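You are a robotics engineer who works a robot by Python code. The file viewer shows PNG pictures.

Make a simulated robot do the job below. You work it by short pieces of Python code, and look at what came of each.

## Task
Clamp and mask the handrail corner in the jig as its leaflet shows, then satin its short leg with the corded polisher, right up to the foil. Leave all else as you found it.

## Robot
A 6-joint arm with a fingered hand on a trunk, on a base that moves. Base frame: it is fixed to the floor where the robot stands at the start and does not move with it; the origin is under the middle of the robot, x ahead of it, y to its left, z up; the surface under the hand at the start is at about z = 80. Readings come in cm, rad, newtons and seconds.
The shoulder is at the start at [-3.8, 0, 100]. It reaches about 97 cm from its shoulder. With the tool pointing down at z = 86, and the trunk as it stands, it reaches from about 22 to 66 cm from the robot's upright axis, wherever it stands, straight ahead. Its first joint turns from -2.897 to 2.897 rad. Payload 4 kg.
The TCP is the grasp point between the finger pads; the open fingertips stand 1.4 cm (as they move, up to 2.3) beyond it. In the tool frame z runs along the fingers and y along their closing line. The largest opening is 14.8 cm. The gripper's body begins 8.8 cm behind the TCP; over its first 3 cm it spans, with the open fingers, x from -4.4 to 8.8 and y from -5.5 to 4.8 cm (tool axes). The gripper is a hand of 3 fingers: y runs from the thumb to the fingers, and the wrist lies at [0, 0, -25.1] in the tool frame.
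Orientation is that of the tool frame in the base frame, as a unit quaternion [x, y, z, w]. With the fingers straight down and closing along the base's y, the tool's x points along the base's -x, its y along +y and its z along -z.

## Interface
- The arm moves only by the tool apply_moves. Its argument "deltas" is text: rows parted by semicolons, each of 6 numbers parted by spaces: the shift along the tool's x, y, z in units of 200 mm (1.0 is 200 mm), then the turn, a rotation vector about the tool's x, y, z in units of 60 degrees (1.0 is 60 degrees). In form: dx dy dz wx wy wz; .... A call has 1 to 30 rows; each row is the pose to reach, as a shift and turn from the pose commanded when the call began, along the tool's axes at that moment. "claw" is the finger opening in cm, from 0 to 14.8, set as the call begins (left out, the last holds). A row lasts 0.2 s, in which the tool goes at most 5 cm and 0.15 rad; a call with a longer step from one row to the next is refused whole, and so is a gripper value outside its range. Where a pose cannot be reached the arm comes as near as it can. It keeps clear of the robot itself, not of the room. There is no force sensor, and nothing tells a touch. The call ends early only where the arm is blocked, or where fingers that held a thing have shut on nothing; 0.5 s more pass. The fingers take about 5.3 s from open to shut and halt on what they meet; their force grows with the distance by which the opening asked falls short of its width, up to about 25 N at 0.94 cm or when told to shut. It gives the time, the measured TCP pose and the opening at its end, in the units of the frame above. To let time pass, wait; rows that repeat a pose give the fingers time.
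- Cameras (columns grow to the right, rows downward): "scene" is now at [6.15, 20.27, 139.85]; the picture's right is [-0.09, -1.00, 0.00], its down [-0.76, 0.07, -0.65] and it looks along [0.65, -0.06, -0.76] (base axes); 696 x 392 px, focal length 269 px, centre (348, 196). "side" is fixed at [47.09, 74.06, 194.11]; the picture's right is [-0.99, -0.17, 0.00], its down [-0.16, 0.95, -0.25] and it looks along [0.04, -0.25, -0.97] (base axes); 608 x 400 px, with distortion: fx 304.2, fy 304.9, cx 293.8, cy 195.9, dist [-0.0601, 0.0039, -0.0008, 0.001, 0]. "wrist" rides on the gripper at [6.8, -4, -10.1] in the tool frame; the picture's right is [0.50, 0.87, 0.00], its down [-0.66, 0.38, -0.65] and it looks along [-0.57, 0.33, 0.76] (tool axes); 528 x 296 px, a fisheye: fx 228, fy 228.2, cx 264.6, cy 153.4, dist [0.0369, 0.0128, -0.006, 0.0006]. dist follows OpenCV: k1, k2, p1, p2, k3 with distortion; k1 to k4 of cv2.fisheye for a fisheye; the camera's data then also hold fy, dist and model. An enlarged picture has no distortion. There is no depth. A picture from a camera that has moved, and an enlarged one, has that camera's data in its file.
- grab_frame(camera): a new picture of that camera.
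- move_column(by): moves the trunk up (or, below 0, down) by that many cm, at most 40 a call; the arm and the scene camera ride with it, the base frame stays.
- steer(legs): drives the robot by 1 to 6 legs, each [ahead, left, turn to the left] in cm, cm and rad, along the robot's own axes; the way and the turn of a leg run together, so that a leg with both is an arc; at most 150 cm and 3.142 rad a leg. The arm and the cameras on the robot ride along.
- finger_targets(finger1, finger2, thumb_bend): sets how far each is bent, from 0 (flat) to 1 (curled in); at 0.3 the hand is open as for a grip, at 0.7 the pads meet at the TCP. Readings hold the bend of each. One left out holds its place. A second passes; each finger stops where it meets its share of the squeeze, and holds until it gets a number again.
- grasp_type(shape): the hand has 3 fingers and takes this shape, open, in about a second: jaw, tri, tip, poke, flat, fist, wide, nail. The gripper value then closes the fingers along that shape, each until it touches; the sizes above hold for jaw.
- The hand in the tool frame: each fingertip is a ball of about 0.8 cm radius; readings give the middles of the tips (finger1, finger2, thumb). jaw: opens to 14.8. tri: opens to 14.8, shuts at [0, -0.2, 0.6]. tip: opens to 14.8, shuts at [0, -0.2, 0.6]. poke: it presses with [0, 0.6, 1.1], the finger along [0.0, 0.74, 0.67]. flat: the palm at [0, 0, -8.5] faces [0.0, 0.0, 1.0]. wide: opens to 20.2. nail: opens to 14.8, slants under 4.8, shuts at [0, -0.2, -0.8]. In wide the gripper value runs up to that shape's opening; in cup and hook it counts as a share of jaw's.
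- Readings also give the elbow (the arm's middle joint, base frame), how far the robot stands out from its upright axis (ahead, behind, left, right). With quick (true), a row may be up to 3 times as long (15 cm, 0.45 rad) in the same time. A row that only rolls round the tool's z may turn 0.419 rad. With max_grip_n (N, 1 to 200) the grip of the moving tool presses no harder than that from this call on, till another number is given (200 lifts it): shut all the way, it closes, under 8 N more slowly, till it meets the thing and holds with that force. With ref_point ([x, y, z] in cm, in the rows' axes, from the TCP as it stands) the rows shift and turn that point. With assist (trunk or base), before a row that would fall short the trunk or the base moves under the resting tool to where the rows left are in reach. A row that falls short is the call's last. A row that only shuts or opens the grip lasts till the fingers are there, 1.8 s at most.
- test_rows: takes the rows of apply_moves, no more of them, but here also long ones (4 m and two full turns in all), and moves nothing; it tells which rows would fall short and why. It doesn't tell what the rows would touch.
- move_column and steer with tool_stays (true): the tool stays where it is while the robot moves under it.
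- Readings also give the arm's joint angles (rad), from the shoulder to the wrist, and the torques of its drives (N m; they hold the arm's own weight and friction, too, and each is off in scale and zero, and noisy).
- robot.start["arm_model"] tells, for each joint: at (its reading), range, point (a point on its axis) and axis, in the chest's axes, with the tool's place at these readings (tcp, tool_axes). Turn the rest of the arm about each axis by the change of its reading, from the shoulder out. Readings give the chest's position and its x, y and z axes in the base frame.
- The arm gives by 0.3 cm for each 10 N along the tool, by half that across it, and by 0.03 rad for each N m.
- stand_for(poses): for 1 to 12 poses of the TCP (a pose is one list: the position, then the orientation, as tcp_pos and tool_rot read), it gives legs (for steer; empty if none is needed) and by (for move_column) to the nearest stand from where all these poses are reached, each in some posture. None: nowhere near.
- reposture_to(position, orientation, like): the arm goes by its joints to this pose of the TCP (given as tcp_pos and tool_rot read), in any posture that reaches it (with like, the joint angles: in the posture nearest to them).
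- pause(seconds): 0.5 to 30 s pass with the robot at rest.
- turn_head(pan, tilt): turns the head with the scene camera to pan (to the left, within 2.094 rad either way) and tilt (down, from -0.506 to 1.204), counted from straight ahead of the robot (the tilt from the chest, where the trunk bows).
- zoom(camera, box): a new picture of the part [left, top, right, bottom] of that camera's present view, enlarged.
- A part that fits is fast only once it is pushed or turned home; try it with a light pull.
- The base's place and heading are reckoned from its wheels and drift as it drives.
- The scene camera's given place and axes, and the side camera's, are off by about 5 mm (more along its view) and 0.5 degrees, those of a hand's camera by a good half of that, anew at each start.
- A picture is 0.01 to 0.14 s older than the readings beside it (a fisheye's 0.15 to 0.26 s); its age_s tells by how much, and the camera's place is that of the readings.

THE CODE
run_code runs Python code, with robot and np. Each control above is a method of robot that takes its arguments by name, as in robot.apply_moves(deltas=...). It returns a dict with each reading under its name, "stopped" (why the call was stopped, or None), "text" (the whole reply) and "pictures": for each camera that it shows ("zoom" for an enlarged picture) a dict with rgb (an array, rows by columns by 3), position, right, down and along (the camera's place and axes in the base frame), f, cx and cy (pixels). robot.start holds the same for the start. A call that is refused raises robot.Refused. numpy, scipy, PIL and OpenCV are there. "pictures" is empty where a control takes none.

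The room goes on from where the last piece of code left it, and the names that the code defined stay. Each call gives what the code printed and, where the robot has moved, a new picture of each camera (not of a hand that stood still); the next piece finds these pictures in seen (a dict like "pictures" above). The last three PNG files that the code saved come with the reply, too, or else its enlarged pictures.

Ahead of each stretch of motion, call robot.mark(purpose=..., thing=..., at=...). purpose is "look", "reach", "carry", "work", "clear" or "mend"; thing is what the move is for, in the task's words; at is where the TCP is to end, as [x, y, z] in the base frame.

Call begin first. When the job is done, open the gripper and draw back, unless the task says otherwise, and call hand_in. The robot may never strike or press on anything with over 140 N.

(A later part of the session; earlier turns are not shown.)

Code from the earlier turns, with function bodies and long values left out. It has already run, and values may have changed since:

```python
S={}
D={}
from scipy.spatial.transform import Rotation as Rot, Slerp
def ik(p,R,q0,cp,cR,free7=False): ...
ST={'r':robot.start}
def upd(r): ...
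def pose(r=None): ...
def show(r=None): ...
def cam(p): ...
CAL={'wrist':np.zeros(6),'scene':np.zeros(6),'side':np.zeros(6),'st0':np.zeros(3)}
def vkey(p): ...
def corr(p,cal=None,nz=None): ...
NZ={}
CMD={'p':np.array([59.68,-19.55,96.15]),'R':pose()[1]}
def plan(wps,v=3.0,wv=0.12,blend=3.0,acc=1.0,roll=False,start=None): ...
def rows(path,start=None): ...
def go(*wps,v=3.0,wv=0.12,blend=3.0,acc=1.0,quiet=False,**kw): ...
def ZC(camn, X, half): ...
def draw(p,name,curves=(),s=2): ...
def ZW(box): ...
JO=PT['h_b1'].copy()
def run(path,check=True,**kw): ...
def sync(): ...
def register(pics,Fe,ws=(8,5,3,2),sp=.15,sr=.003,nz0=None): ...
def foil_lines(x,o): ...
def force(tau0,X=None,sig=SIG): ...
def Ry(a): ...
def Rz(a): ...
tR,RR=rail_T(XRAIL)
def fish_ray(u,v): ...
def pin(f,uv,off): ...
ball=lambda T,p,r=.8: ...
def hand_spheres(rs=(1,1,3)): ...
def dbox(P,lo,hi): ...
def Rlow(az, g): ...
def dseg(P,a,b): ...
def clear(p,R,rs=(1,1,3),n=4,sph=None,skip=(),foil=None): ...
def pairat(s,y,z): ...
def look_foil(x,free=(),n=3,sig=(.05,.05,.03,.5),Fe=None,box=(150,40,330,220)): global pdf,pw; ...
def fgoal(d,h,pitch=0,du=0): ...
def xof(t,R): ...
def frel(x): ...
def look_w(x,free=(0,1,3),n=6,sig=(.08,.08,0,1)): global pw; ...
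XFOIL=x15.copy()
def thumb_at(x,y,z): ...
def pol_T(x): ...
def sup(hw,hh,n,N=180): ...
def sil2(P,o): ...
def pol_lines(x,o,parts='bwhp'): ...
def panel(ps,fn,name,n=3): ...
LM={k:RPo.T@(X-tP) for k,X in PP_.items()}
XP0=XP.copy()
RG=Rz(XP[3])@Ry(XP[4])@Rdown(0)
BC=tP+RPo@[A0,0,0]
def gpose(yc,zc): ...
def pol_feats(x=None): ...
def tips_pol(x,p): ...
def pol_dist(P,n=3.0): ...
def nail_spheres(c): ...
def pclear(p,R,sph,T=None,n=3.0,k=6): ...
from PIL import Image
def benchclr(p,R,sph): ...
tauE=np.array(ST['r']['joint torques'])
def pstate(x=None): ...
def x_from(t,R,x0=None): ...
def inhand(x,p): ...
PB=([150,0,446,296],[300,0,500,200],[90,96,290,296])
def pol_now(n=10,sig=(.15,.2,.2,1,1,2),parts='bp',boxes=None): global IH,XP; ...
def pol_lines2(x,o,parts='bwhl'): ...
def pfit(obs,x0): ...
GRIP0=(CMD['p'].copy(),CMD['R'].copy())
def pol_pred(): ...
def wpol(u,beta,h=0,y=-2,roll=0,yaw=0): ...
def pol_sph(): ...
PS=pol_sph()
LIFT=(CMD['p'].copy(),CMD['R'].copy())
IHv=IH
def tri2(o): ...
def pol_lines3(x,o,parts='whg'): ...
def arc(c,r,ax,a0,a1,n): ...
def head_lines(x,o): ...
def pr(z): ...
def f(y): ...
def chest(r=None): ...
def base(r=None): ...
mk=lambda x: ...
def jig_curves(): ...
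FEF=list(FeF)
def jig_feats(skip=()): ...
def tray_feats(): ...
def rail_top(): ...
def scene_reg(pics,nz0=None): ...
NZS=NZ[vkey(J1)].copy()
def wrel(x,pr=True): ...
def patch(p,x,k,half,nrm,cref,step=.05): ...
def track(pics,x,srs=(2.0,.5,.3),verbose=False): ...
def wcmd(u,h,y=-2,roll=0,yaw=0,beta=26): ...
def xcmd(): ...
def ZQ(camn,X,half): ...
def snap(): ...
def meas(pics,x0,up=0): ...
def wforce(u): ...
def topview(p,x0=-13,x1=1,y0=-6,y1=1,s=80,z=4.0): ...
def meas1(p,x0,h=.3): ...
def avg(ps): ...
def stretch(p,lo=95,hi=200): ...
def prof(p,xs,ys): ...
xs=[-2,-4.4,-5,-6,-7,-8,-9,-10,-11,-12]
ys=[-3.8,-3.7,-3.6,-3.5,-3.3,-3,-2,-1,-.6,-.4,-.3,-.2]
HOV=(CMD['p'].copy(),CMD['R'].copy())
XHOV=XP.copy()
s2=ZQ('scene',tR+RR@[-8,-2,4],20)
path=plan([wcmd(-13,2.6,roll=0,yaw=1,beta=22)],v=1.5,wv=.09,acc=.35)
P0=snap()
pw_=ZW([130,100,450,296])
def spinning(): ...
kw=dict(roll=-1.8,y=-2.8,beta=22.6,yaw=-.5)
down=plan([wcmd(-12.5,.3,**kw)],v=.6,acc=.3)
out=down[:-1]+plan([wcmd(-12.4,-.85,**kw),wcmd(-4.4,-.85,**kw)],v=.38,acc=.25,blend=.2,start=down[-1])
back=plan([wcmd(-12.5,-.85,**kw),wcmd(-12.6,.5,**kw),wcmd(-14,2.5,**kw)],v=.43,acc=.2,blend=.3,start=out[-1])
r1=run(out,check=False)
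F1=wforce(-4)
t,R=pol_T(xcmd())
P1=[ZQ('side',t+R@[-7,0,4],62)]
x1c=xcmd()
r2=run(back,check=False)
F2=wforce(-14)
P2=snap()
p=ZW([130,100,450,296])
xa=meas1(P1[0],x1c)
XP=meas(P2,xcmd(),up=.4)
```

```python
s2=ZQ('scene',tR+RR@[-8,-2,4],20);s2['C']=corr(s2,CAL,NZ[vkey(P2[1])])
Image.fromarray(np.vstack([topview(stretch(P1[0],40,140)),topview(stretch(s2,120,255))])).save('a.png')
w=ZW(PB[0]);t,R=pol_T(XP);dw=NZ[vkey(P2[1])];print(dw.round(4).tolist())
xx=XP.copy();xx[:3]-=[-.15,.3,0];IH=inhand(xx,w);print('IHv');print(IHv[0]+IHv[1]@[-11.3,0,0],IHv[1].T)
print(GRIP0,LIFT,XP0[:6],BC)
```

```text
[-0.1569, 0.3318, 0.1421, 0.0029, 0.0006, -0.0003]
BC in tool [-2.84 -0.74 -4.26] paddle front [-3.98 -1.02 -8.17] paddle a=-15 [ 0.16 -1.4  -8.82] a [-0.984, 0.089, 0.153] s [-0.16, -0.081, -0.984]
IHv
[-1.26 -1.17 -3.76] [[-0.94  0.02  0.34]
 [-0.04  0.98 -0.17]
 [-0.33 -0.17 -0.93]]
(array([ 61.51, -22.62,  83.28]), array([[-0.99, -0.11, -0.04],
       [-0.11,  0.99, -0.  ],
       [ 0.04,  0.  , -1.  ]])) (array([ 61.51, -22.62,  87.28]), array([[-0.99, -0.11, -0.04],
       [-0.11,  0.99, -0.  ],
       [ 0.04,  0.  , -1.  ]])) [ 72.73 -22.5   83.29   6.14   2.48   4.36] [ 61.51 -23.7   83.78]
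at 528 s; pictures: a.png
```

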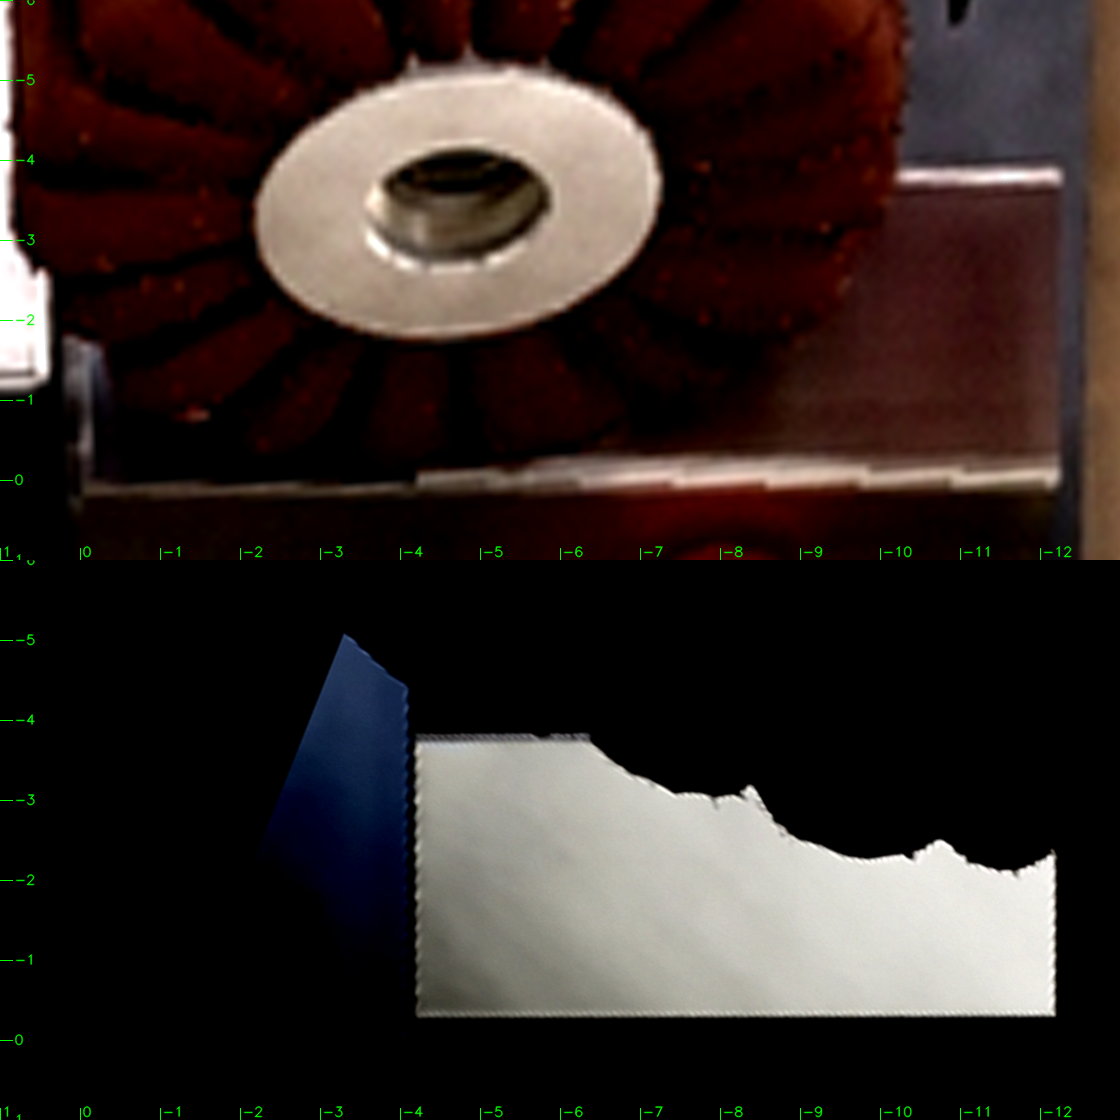

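```python
pu=np.array([19.5,-2.7,97.5]);Ru=Rz(6)@Ry(-7)@Rz(-6)@RG
path=plan([(pu,Ru)],v=1.5,wv=.09,acc=.35);cp1,cR1=chest();q=np.array(ST['r']['joint angles'])
for p_,R_ in path[::4]+[path[-1]]:
    q,e=ik(p_,R_,q,cp1,cR1);Q=R_@CMD['R'].T;print(p_.round(1),q,round(e,3),x_from(t,Q@R)[3:6].round(),clear(p_+Q@(t-CMD['p']),Q@R,sph=PS,n=2))
robot.mark(purpose='carry',thing='corded polisher',at=[60,-22.6,83])
run(path);show()
D['sat5']=ZQ('side',tR+RR@[-7,-2,4],51);S['sat5']=ZQ('scene',tR+RR@[-7,-2,4],58);s2=ZQ('scene',tR+RR@[-8,-2,4],20)
scene_reg([S['sat5']],NZS.copy());s2['C']=corr(s2,CAL,NZ[vkey(S['sat5'])])
Image.fromarray(np.vstack([topview(stretch(D['sat5'],70,200)),topview(stretch(s2,100,255))])).save('a.png');draw(D['sat5'],'b.png',rail_top()+foil_lines(XFOIL,cam(D['sat5'])[0]));draw(S['sat5'],'c.png')
for p in (D['sat3'],D['sat5']): print(prof(p,xs,ys[2:-2]))
```

```text
[21.8 -5.9 97.5] [ 0.15  0.34  0.    2.35 -2.02  1.42 -0.51] 0.0 [  8.  22. -87.] [(3.24, 'short', 'wheel'), (5.2, 'pinL2', 'wheel')]
[21.4 -5.4 97.5] [ 0.15  0.2   0.    2.32 -1.86  1.16 -0.64] 0.0 [ 11.  20. -73.] [(5.89, 'short', 'wheel'), (7.7, 'pinL2', 'wheel')]
[20.9 -4.8 97.5] [ 0.21  0.05  0.    2.22 -1.47  0.83 -0.99] 0.0 [ 13.  17. -53.] [(8.65, 'short', 'pbody'), (11.43, 'long', 'pbody')]
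[20.5 -4.1 97.5] [ 0.35 -0.01  0.    2.08 -0.83  0.68 -1.57] 0.0 [ 14.  13. -33.] [(10.53, 'short', 'pbody'), (12.97, 'long', 'pbody')]
[20.  -3.4 97.5] [ 0.51  0.02  0.    1.92 -0.18  0.79 -2.14] 0.0 [ 13.   8. -13.] [(12.15, 'short', 'pbody'), (14.26, 'long', 'pbody')]
[19.6 -2.8 97.5] [ 0.65  0.1   0.    1.79  0.17  1.01 -2.41] 0.0 [12.  5.  3.] [(13.18, 'short', 'pbody'), (15.01, 'long', 'pbody')]
[19.5 -2.7 97.5] [ 0.67  0.11  0.    1.78  0.2   1.05 -2.43] 0.0 [12.  5.  5.] [(13.29, 'short', 'pbody'), (15.08, 'long', 'pbody')]
t 534.5 tcp [19.31 -3.02 97.51] yaw 5.55 zax [0.0707, 0.0274, -0.9971] w 0.72 stopped None
  q [0.679, 0.124, 0.0, 1.763, 0.215, 1.066, -2.438] tau [4.06, -28.09, -0.41, -15.04, 0.99, -1.13, 0.04] 
  bend [0.74, 0.72, 0.58] tips [[0.51, 0.52, -0.79], [-0.76, 1.39, -0.68], [-0.08, -2.18, -0.27]] chest [-23.58, 23.18, 100.66]
[[115 157 146 142 137 135 129 125 129 130]
 [115 159 148 145 141 138 131 126 125 125]
 [114 154 148 143 138 129 125 120 114 110]
 [112 151 146 141 139 127 121 117 110 107]
 [106 143 142 137 133 123 116 112 107 106]
 [103 139 139 134 127 119 113 110 104 110]
 [ 99 140 138 132 122 117 112 106 102 113]
 [100 135 131 124 115 111 107 100  96 106]]
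[[116 151 144 129 128 119 115 116 111 103]
 [115 152 145 134 133 126 122 121 114 107]
 [114 149 144 135 131 124 121 118 110 105]
 [113 146 141 135 132 122 119 117 107 105]
 [107 142 132 126 126 119 116 114 106 101]
 [103 136 133 124 121 117 114 112 102  98]
 [101 135 130 121 118 115 112 107  97  98]
 [100 129 123 115 111 110 107 102  94  94]]
at 536 s; pictures: scene, wrist, side, a.png, b.png, c.png
```

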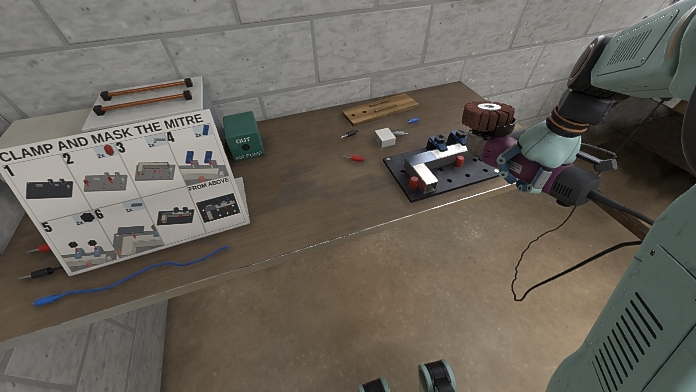

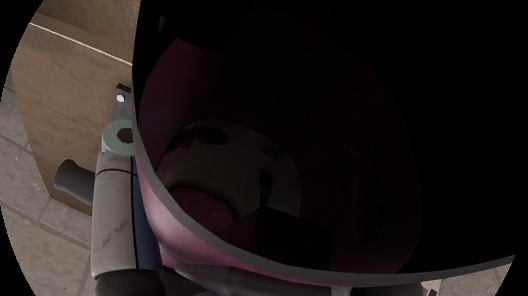

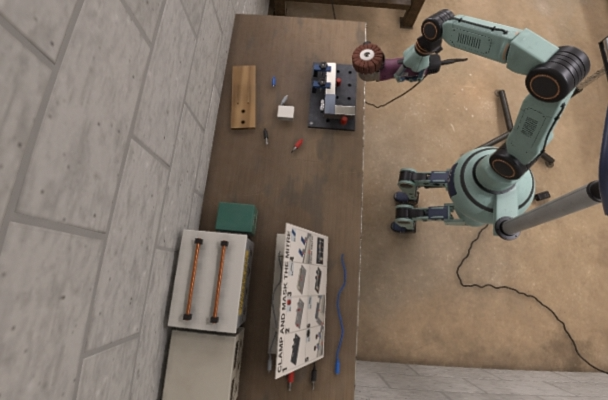

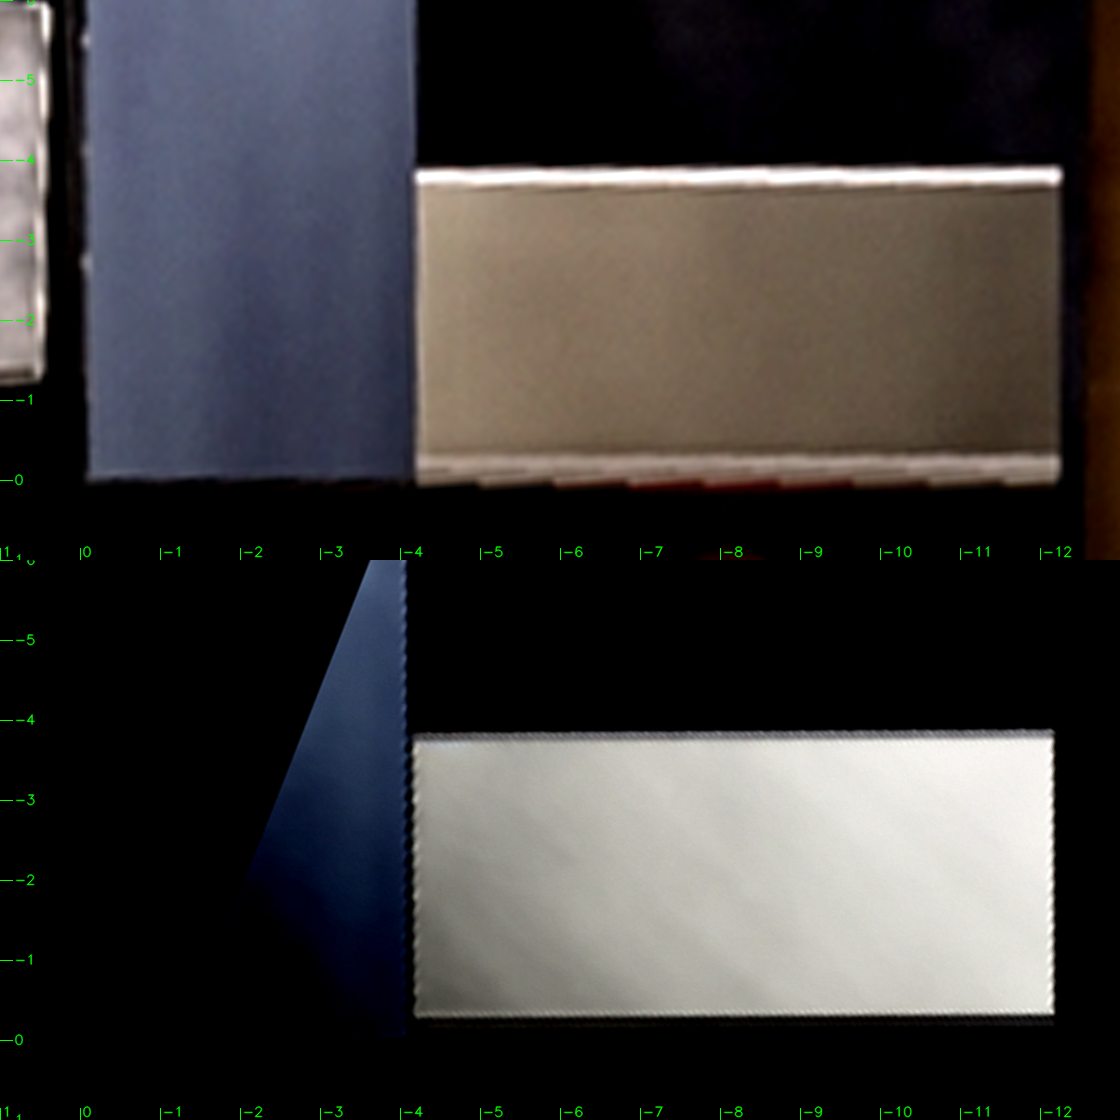

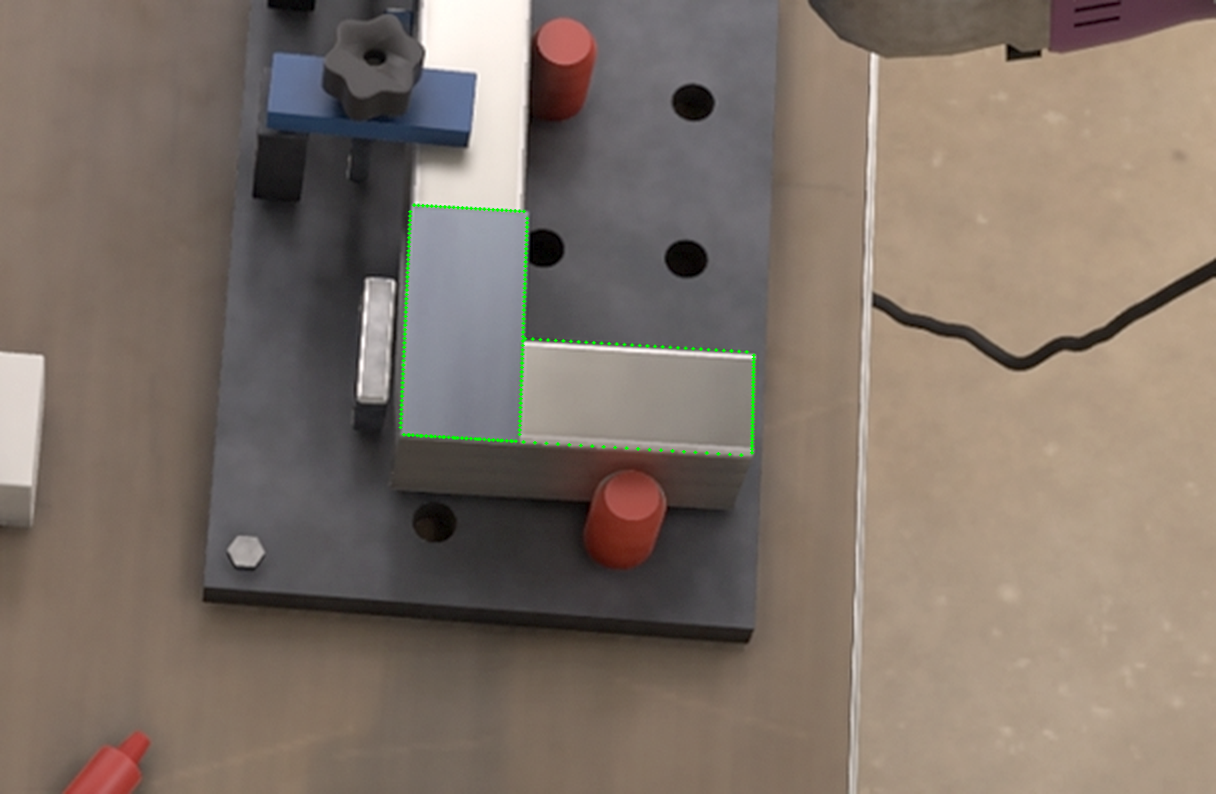

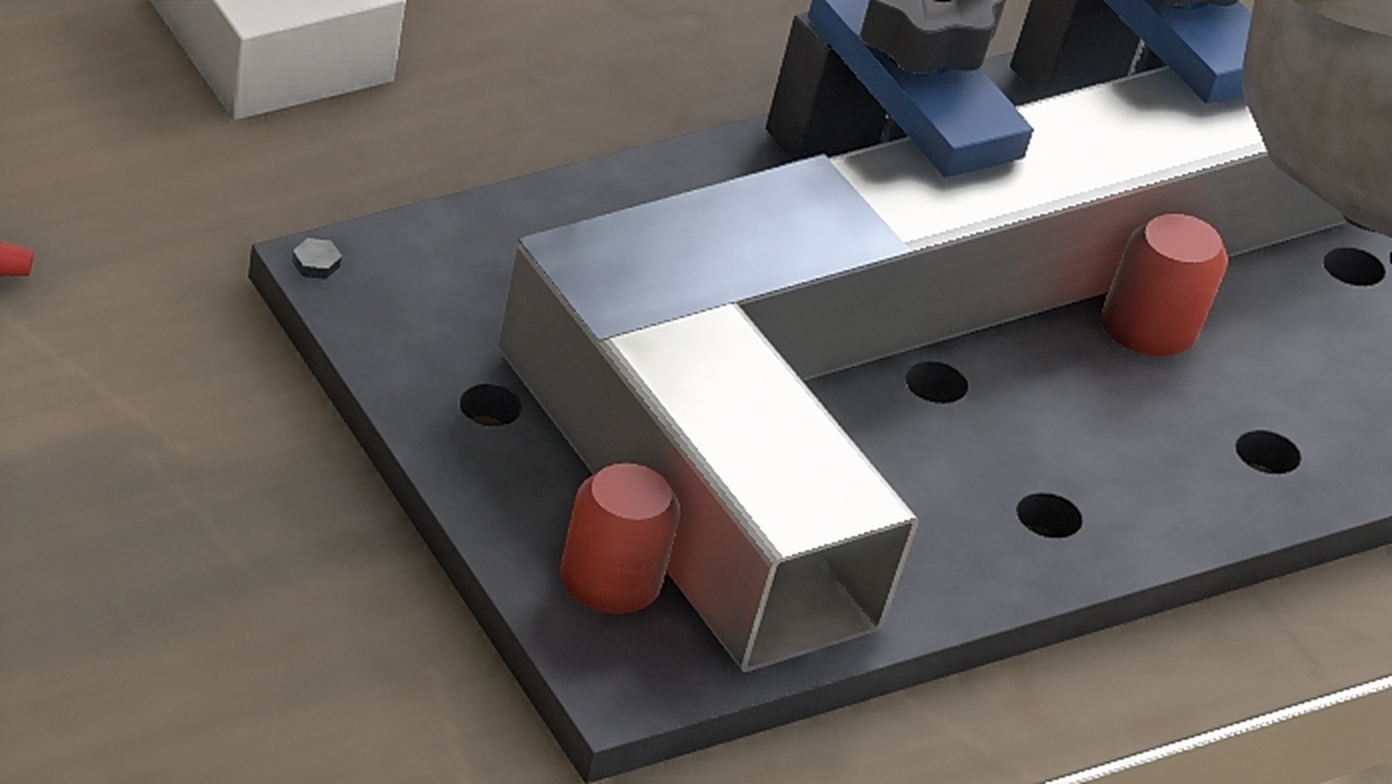

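```python
robot.mark(purpose='carry',thing='corded polisher',at=[60,-22.6,83])
r=upd(robot.steer(legs=[[21,-23,0]]));print(r['stopped'],r['robot x, y, heading']);show();sync()
GS={c:robot.grab_frame(camera=c)['pictures'][c] for c in ('scene','side')}
D['sat6']=ZQ('side',tR+RR@[-7,-2,4],51);print(prof(D['sat6'],xs,ys[2:-2]))
IH=(np.array([-2.8,-1.1,-3.4])-IHv[1]@[-11.3,0,0],IHv[1])
x,w=pol_pred();t,R=pol_T(x)
pc=ZC('scene',t+R@[-5,3,3],100);pb=ZC('side',t+R@[-10,0,3],55)
draw(pc,'a.png',pol_lines2(x,cam(pc)[0],'bwhl'));draw(pb,'b.png',pol_lines2(x,cam(pb)[0],'bwhl'));Image.fromarray(np.vstack([topview(stretch(D['sat0'],70,200)),topview(stretch(D['sat6'],70,200))])).save('c.png')
```

```text
None [3.71, 0.37, -0.001]
t 540.1 tcp [ 40.2  -25.84  97.5 ] yaw 5.63 zax [0.0715, 0.0115, -0.9974] w 0.72 stopped None
  q [0.675, 0.117, 0.0, 1.773, 0.206, 1.052, -2.431] tau [4.7, -27.69, -0.34, -15.5, 0.98, -1.33, 0.11] 
  bend [0.74, 0.72, 0.58] tips [[0.76, 0.47, -0.76], [-0.76, 1.39, -0.68], [-0.08, -2.18, -0.27]] chest [-2.74, 0.28, 100.61]
sync [-0.03  0.02 -0.02] [-0.0001, -0.0048, -0.0004]
[[113 148 143 130 133 123 114 105 103  98]
 [112 149 145 135 139 129 119 107 104  99]
 [112 148 144 139 141 130 118 104  98  98]
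 [111 147 142 138 140 130 118 103  97  98]
 [105 142 138 135 139 132 119 105 100  99]
 [102 139 138 137 136 134 121 105  99 101]
 [ 99 140 138 137 134 133 119 104  99 104]
 [ 99 137 132 132 131 131 119 106 101 106]]
at 547 s; pictures: scene, wrist, side, a.png, b.png, c.png
```

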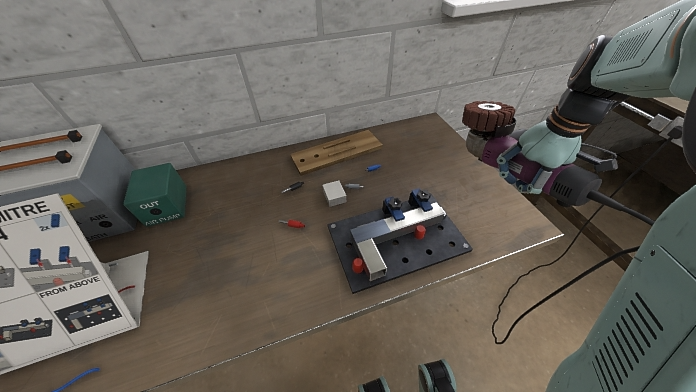

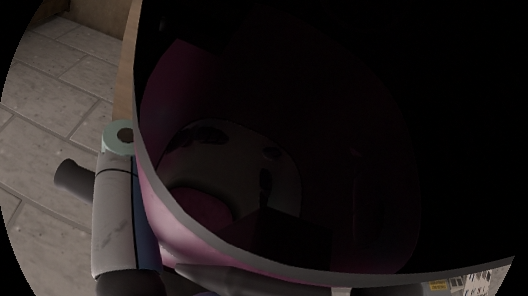

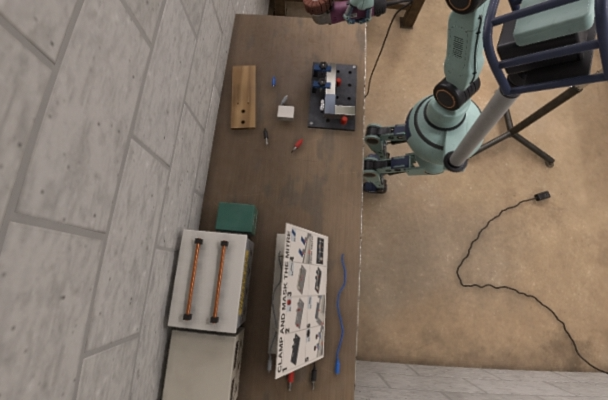

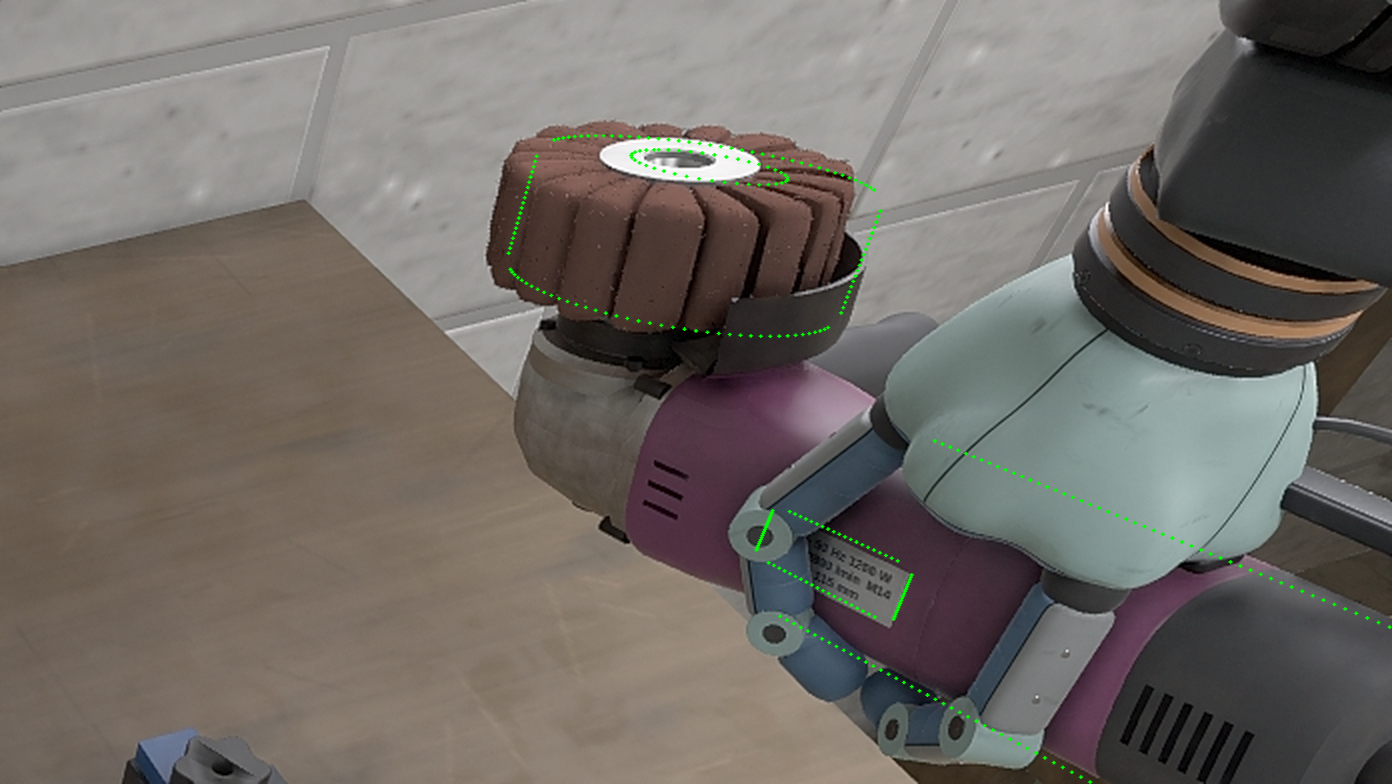

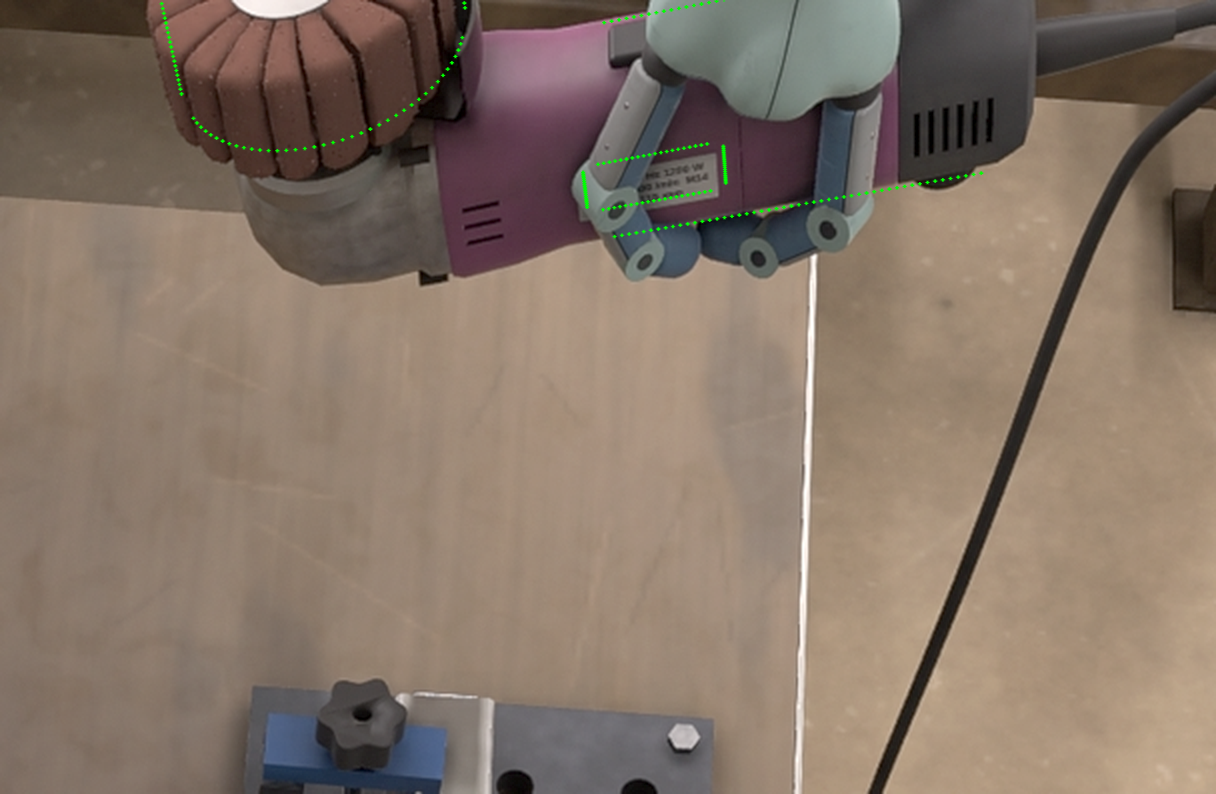

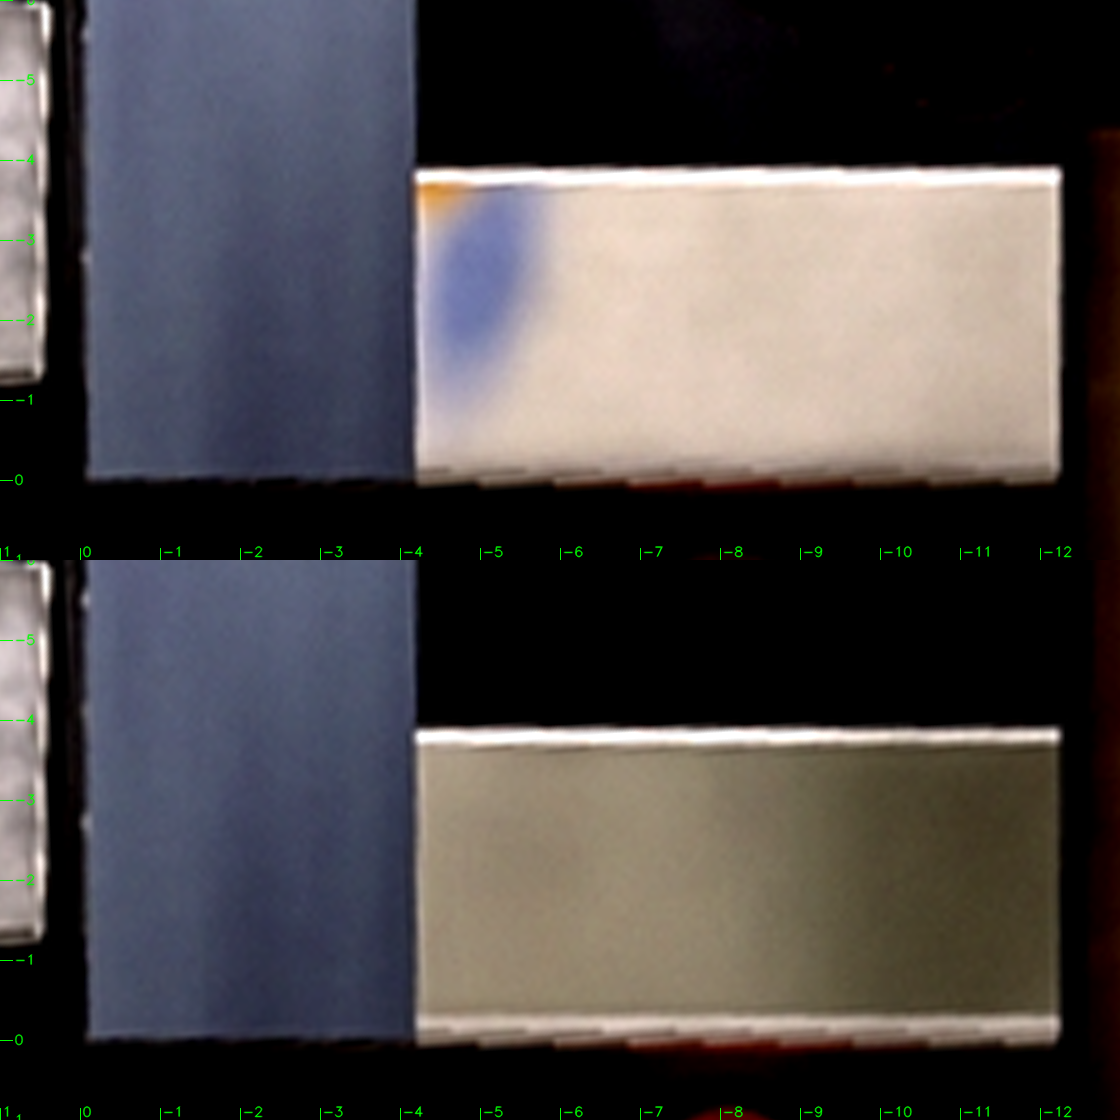

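```python
J1=ZC('scene',JO+[12,3,0],110)
o=register([J1],FEF[:10]+FEF[16:28],sp=.4,sr=.005,ws=(10,6,3,2));print(o);NZS=o[0].copy();pc['C']=corr(pc,CAL,NZS)
LM['ventL']=np.array([-5.55,3.35,0])
x=pfit([(pc,'hub',(680,160)),(pc,'ventL',(665,491)),(pc,'lTR',(908,575)),(pc,'lBR',(891,627)),(pc,'gH',(733,298)),(pb,'ventL',(482,223)),(pb,'lTR',(716,154)),(pb,'lBR',(718,196))],x);print(x[:6]);XP=x
t,R=pol_T(XP);print('BC-cmd in tool',CMD['R'].T@(t+R@[-11.3,0,0]-CMD['p']),(CMD['R'].T@R).T)
# drift of the base frame at the polisher's place
X=np.array([60,-22,85.]);c0,Rc0=corr(pc,CAL,None);c1,Rc1=pc['C'];DR=c1+Rc1@Rc0.T@(X-c0)-X;print('drift',DR)
draw(pc,'a.png',pol_lines2(x,cam(pc)[0],'bwhl'));draw(J1,'b.png',[F[1] for F in FEF])
```

```text
(array([0.18, 0.16, 0.13, 0.  , 0.  , 0.  ]), 586, 0.8344709897610921)
res 0.99
[ 53.91 -24.95  98.31   8.02  14.59   3.53]
BC-cmd in tool [-3.11 -0.92 -3.45] [[-0.94  0.04  0.33]
 [ 0.02  1.   -0.06]
 [-0.33 -0.05 -0.94]]
drift [ 0.12  0.32 -0.04]
at 550 s; pictures: a.png, b.png
```

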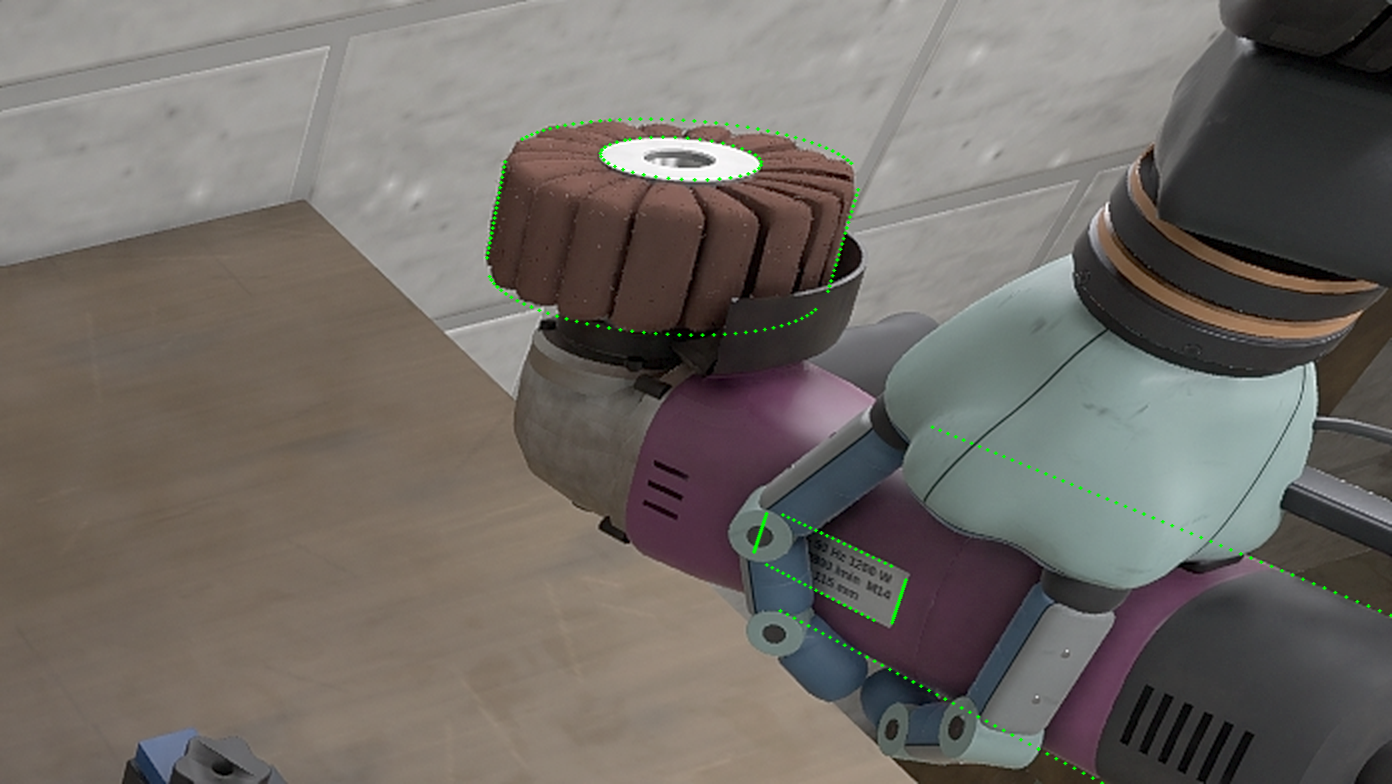

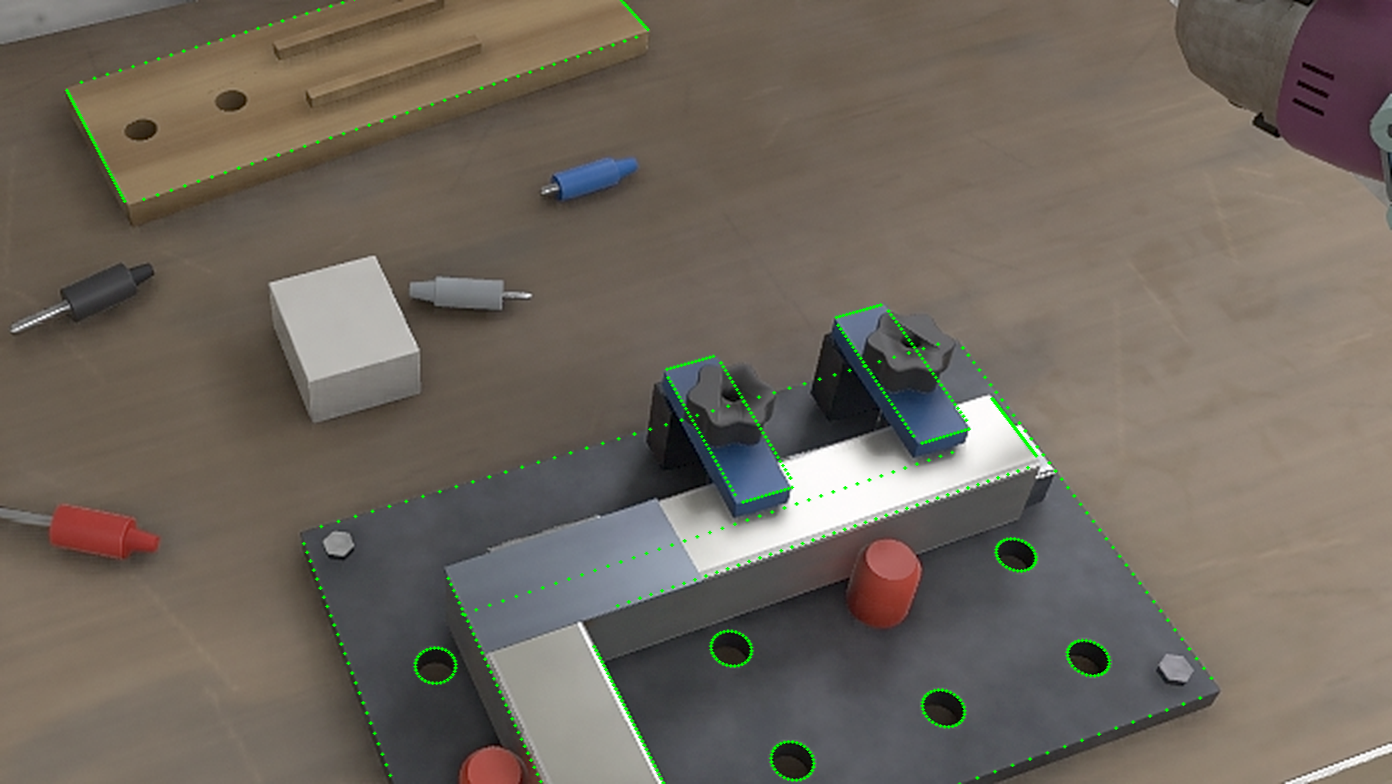

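```python
IHc=(CMD['R'].T@(t-CMD['p']),CMD['R'].T@R)
RD=Rz(-1.5)@RG
pT=np.array([73.2,-22.5,84.0])-RD@IHc[0];print(pT,x_from(t,RD@IHc[1])[3:6])
pE=np.array([pT[0]-.7,pT[1]-.07,81.7])
robot.mark(purpose='carry',thing='corded polisher',at=pE.round(1).tolist())
path=plan([(pT+[-2,-.3,7],RD),(pT+[0,0,1.0],RD)],v=2.2,wv=.08,acc=.4,blend=5)
path+=plan([(pT,RD),(pE,RD)],v=.45,acc=.3,blend=.5,start=path[-1]);print(len(path),min(clear(p+R_@IHc[0],R_@IHc[1],sph=PS,n=1,skip=('bench',))[0] for p,R_ in path))
run(path);show();print(pose()[0]-CMD['p'],force(tauE).round(1))
pc=ZQ('scene',BC+[3,0,3],58);pb=ZQ('side',BC+[0,0,2],51);pb3=ZQ('side',BC+[0,0,2],51);print(np.abs(pb['rgb'].astype(float)-pb3['rgb']).mean())
draw(pc,'a.png');draw(pb,'b.png',pol_lines2(XP0,cam(pb)[0],'bwhl'))
```

```text
[ 59.45 -23.14  84.82] [ 7.09 21.49  3.6 ]
28 (6.89, 'plate', 'pbody')
t 556.4 tcp [ 58.81 -23.31  82.48] yaw 4.58 zax [0.0161, -0.0014, -0.9999] w 0.82 stopped None
  q [0.398, 0.681, 0.0, 1.234, 0.093, 1.031, -2.091] tau [0.73, -31.22, -0.35, -11.42, 0.32, -1.52, 0.13] 
  bend [0.75, 0.72, 0.58] tips [[0.61, 0.44, -0.86], [-0.77, 1.31, -0.73], [0.0, -2.05, -0.37]] chest [-2.67, 0.38, 100.63]
[ 0.06 -0.1   0.78] [ 5.9 -1.   7.5]
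1.8774774625480577
at 558 s; pictures: scene, wrist, side, a.png, b.png
```

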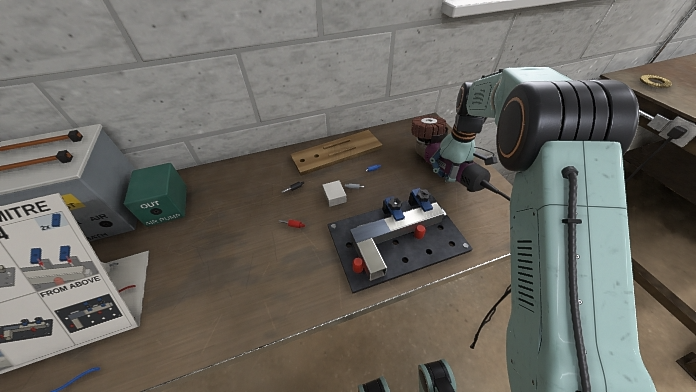

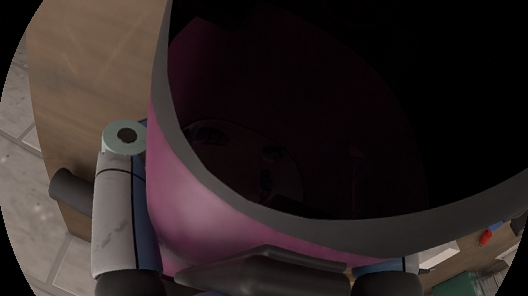

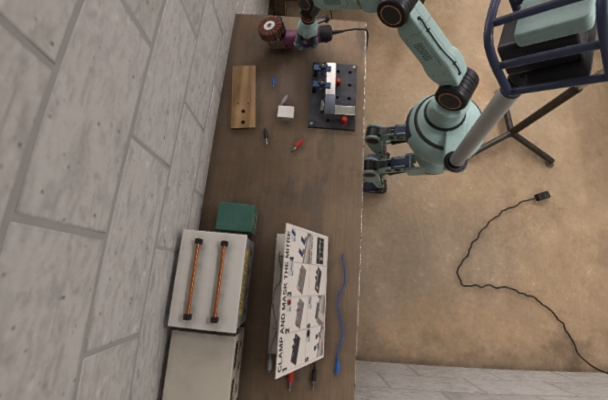

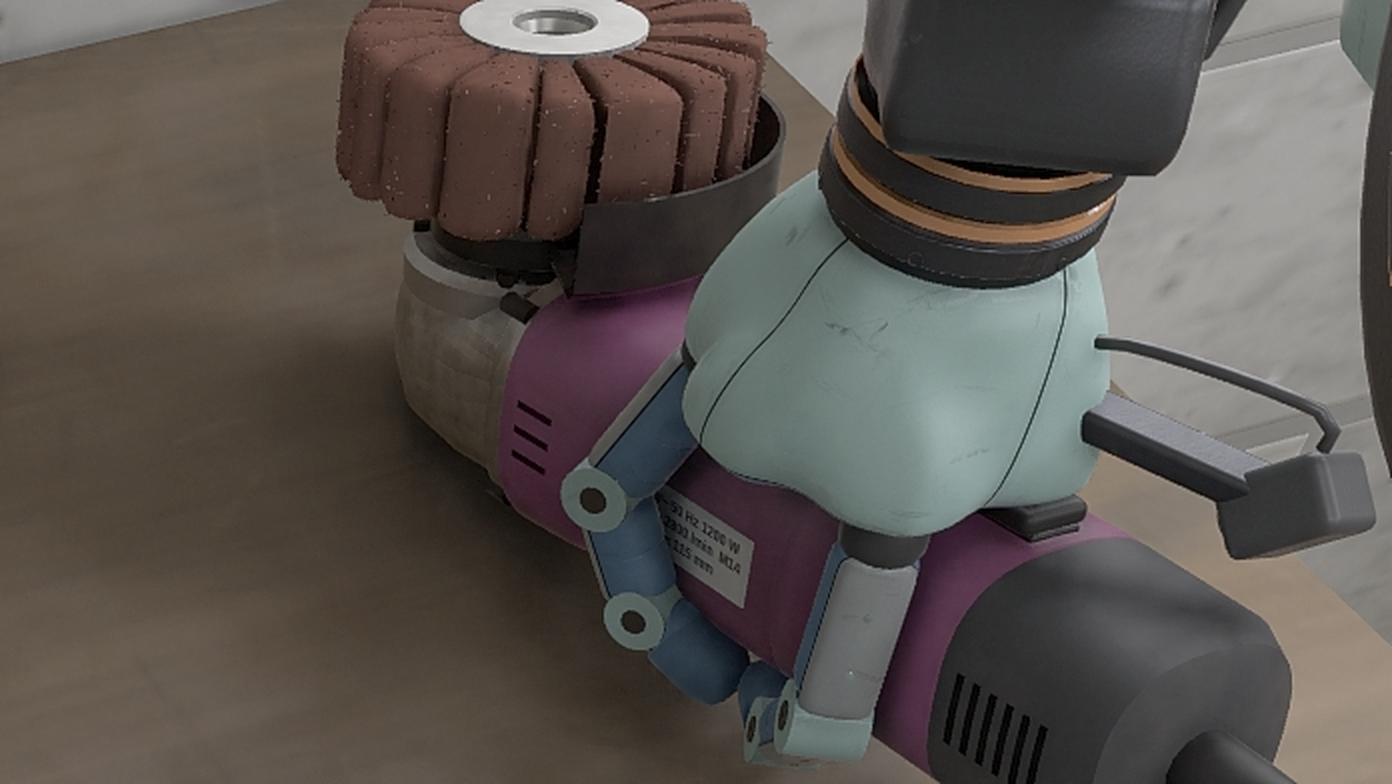

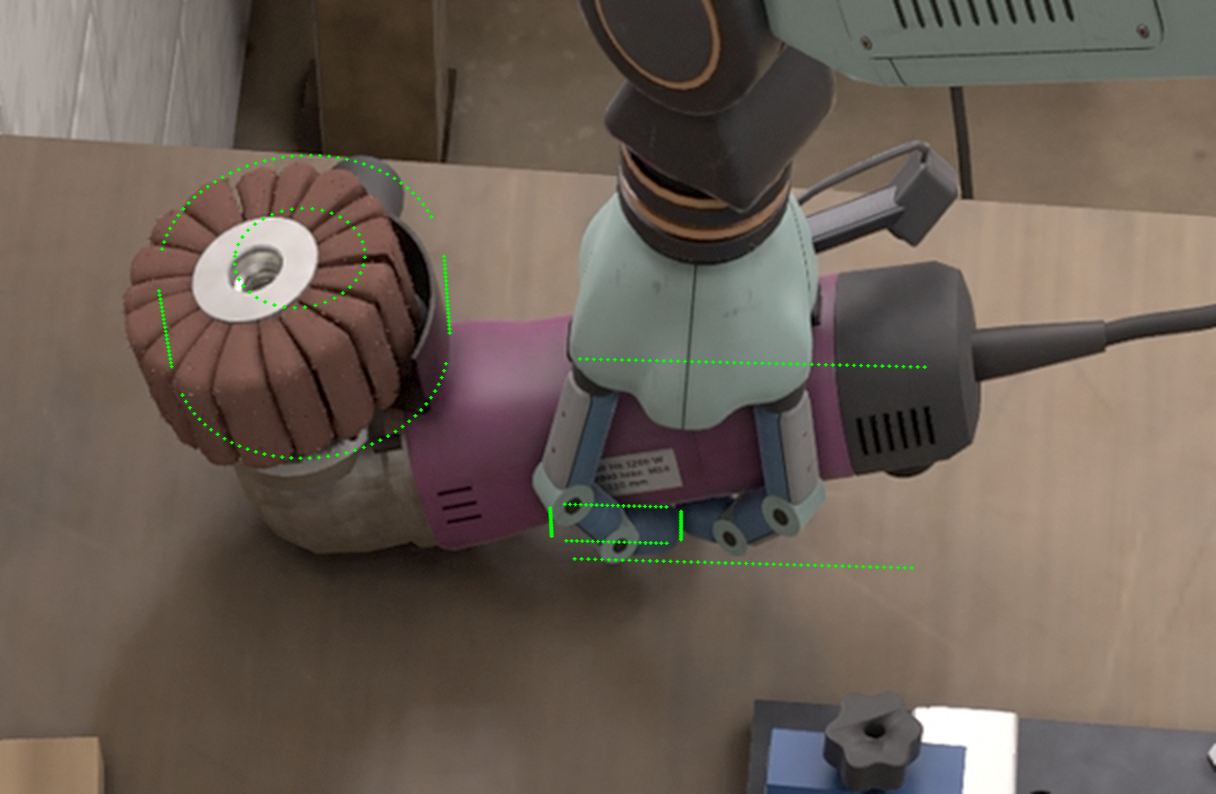

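```python
go((CMD['p']+[-.1,0,-.65],None),v=.12,acc=.1,claw=4.5);print(force(tauE).round(1))
pc=ZQ('scene',BC+[0,0,2],65);pb=ZQ('side',BC+[0,0,2],51);pb3=ZQ('side',BC+[0,0,2],51);print(np.abs(pb['rgb'].astype(float)-pb3['rgb']).mean())
draw(pc,'a.png');draw(pb3,'b.png',pol_lines2(XP0,cam(pb)[0],'bwhl'))
```

```text
t 563.5 tcp [ 58.74 -23.22  81.24] yaw 4.60 zax [-0.0396, -0.0116, -0.9992] w 4.88 stopped None
  q [0.386, 0.728, 0.0, 1.176, 0.058, 1.089, -2.061] tau [6.13, -25.47, -0.56, -7.53, -0.58, -0.63, 0.1] 
  bend [0.62, 0.62, 0.4] tips [[2.48, 1.88, -0.99], [-2.31, 2.26, -0.78], [-0.08, -4.38, -0.27]] chest [-2.76, 0.32, 100.67]
  meas-cmd [ 0.09 -0.01  0.19] [-0.0081, -0.0036, -0.0008]
[ 1.  -3.6 -0.1]
0.8283259313270582
at 564 s; pictures: scene, wrist, side, a.png, b.png
```

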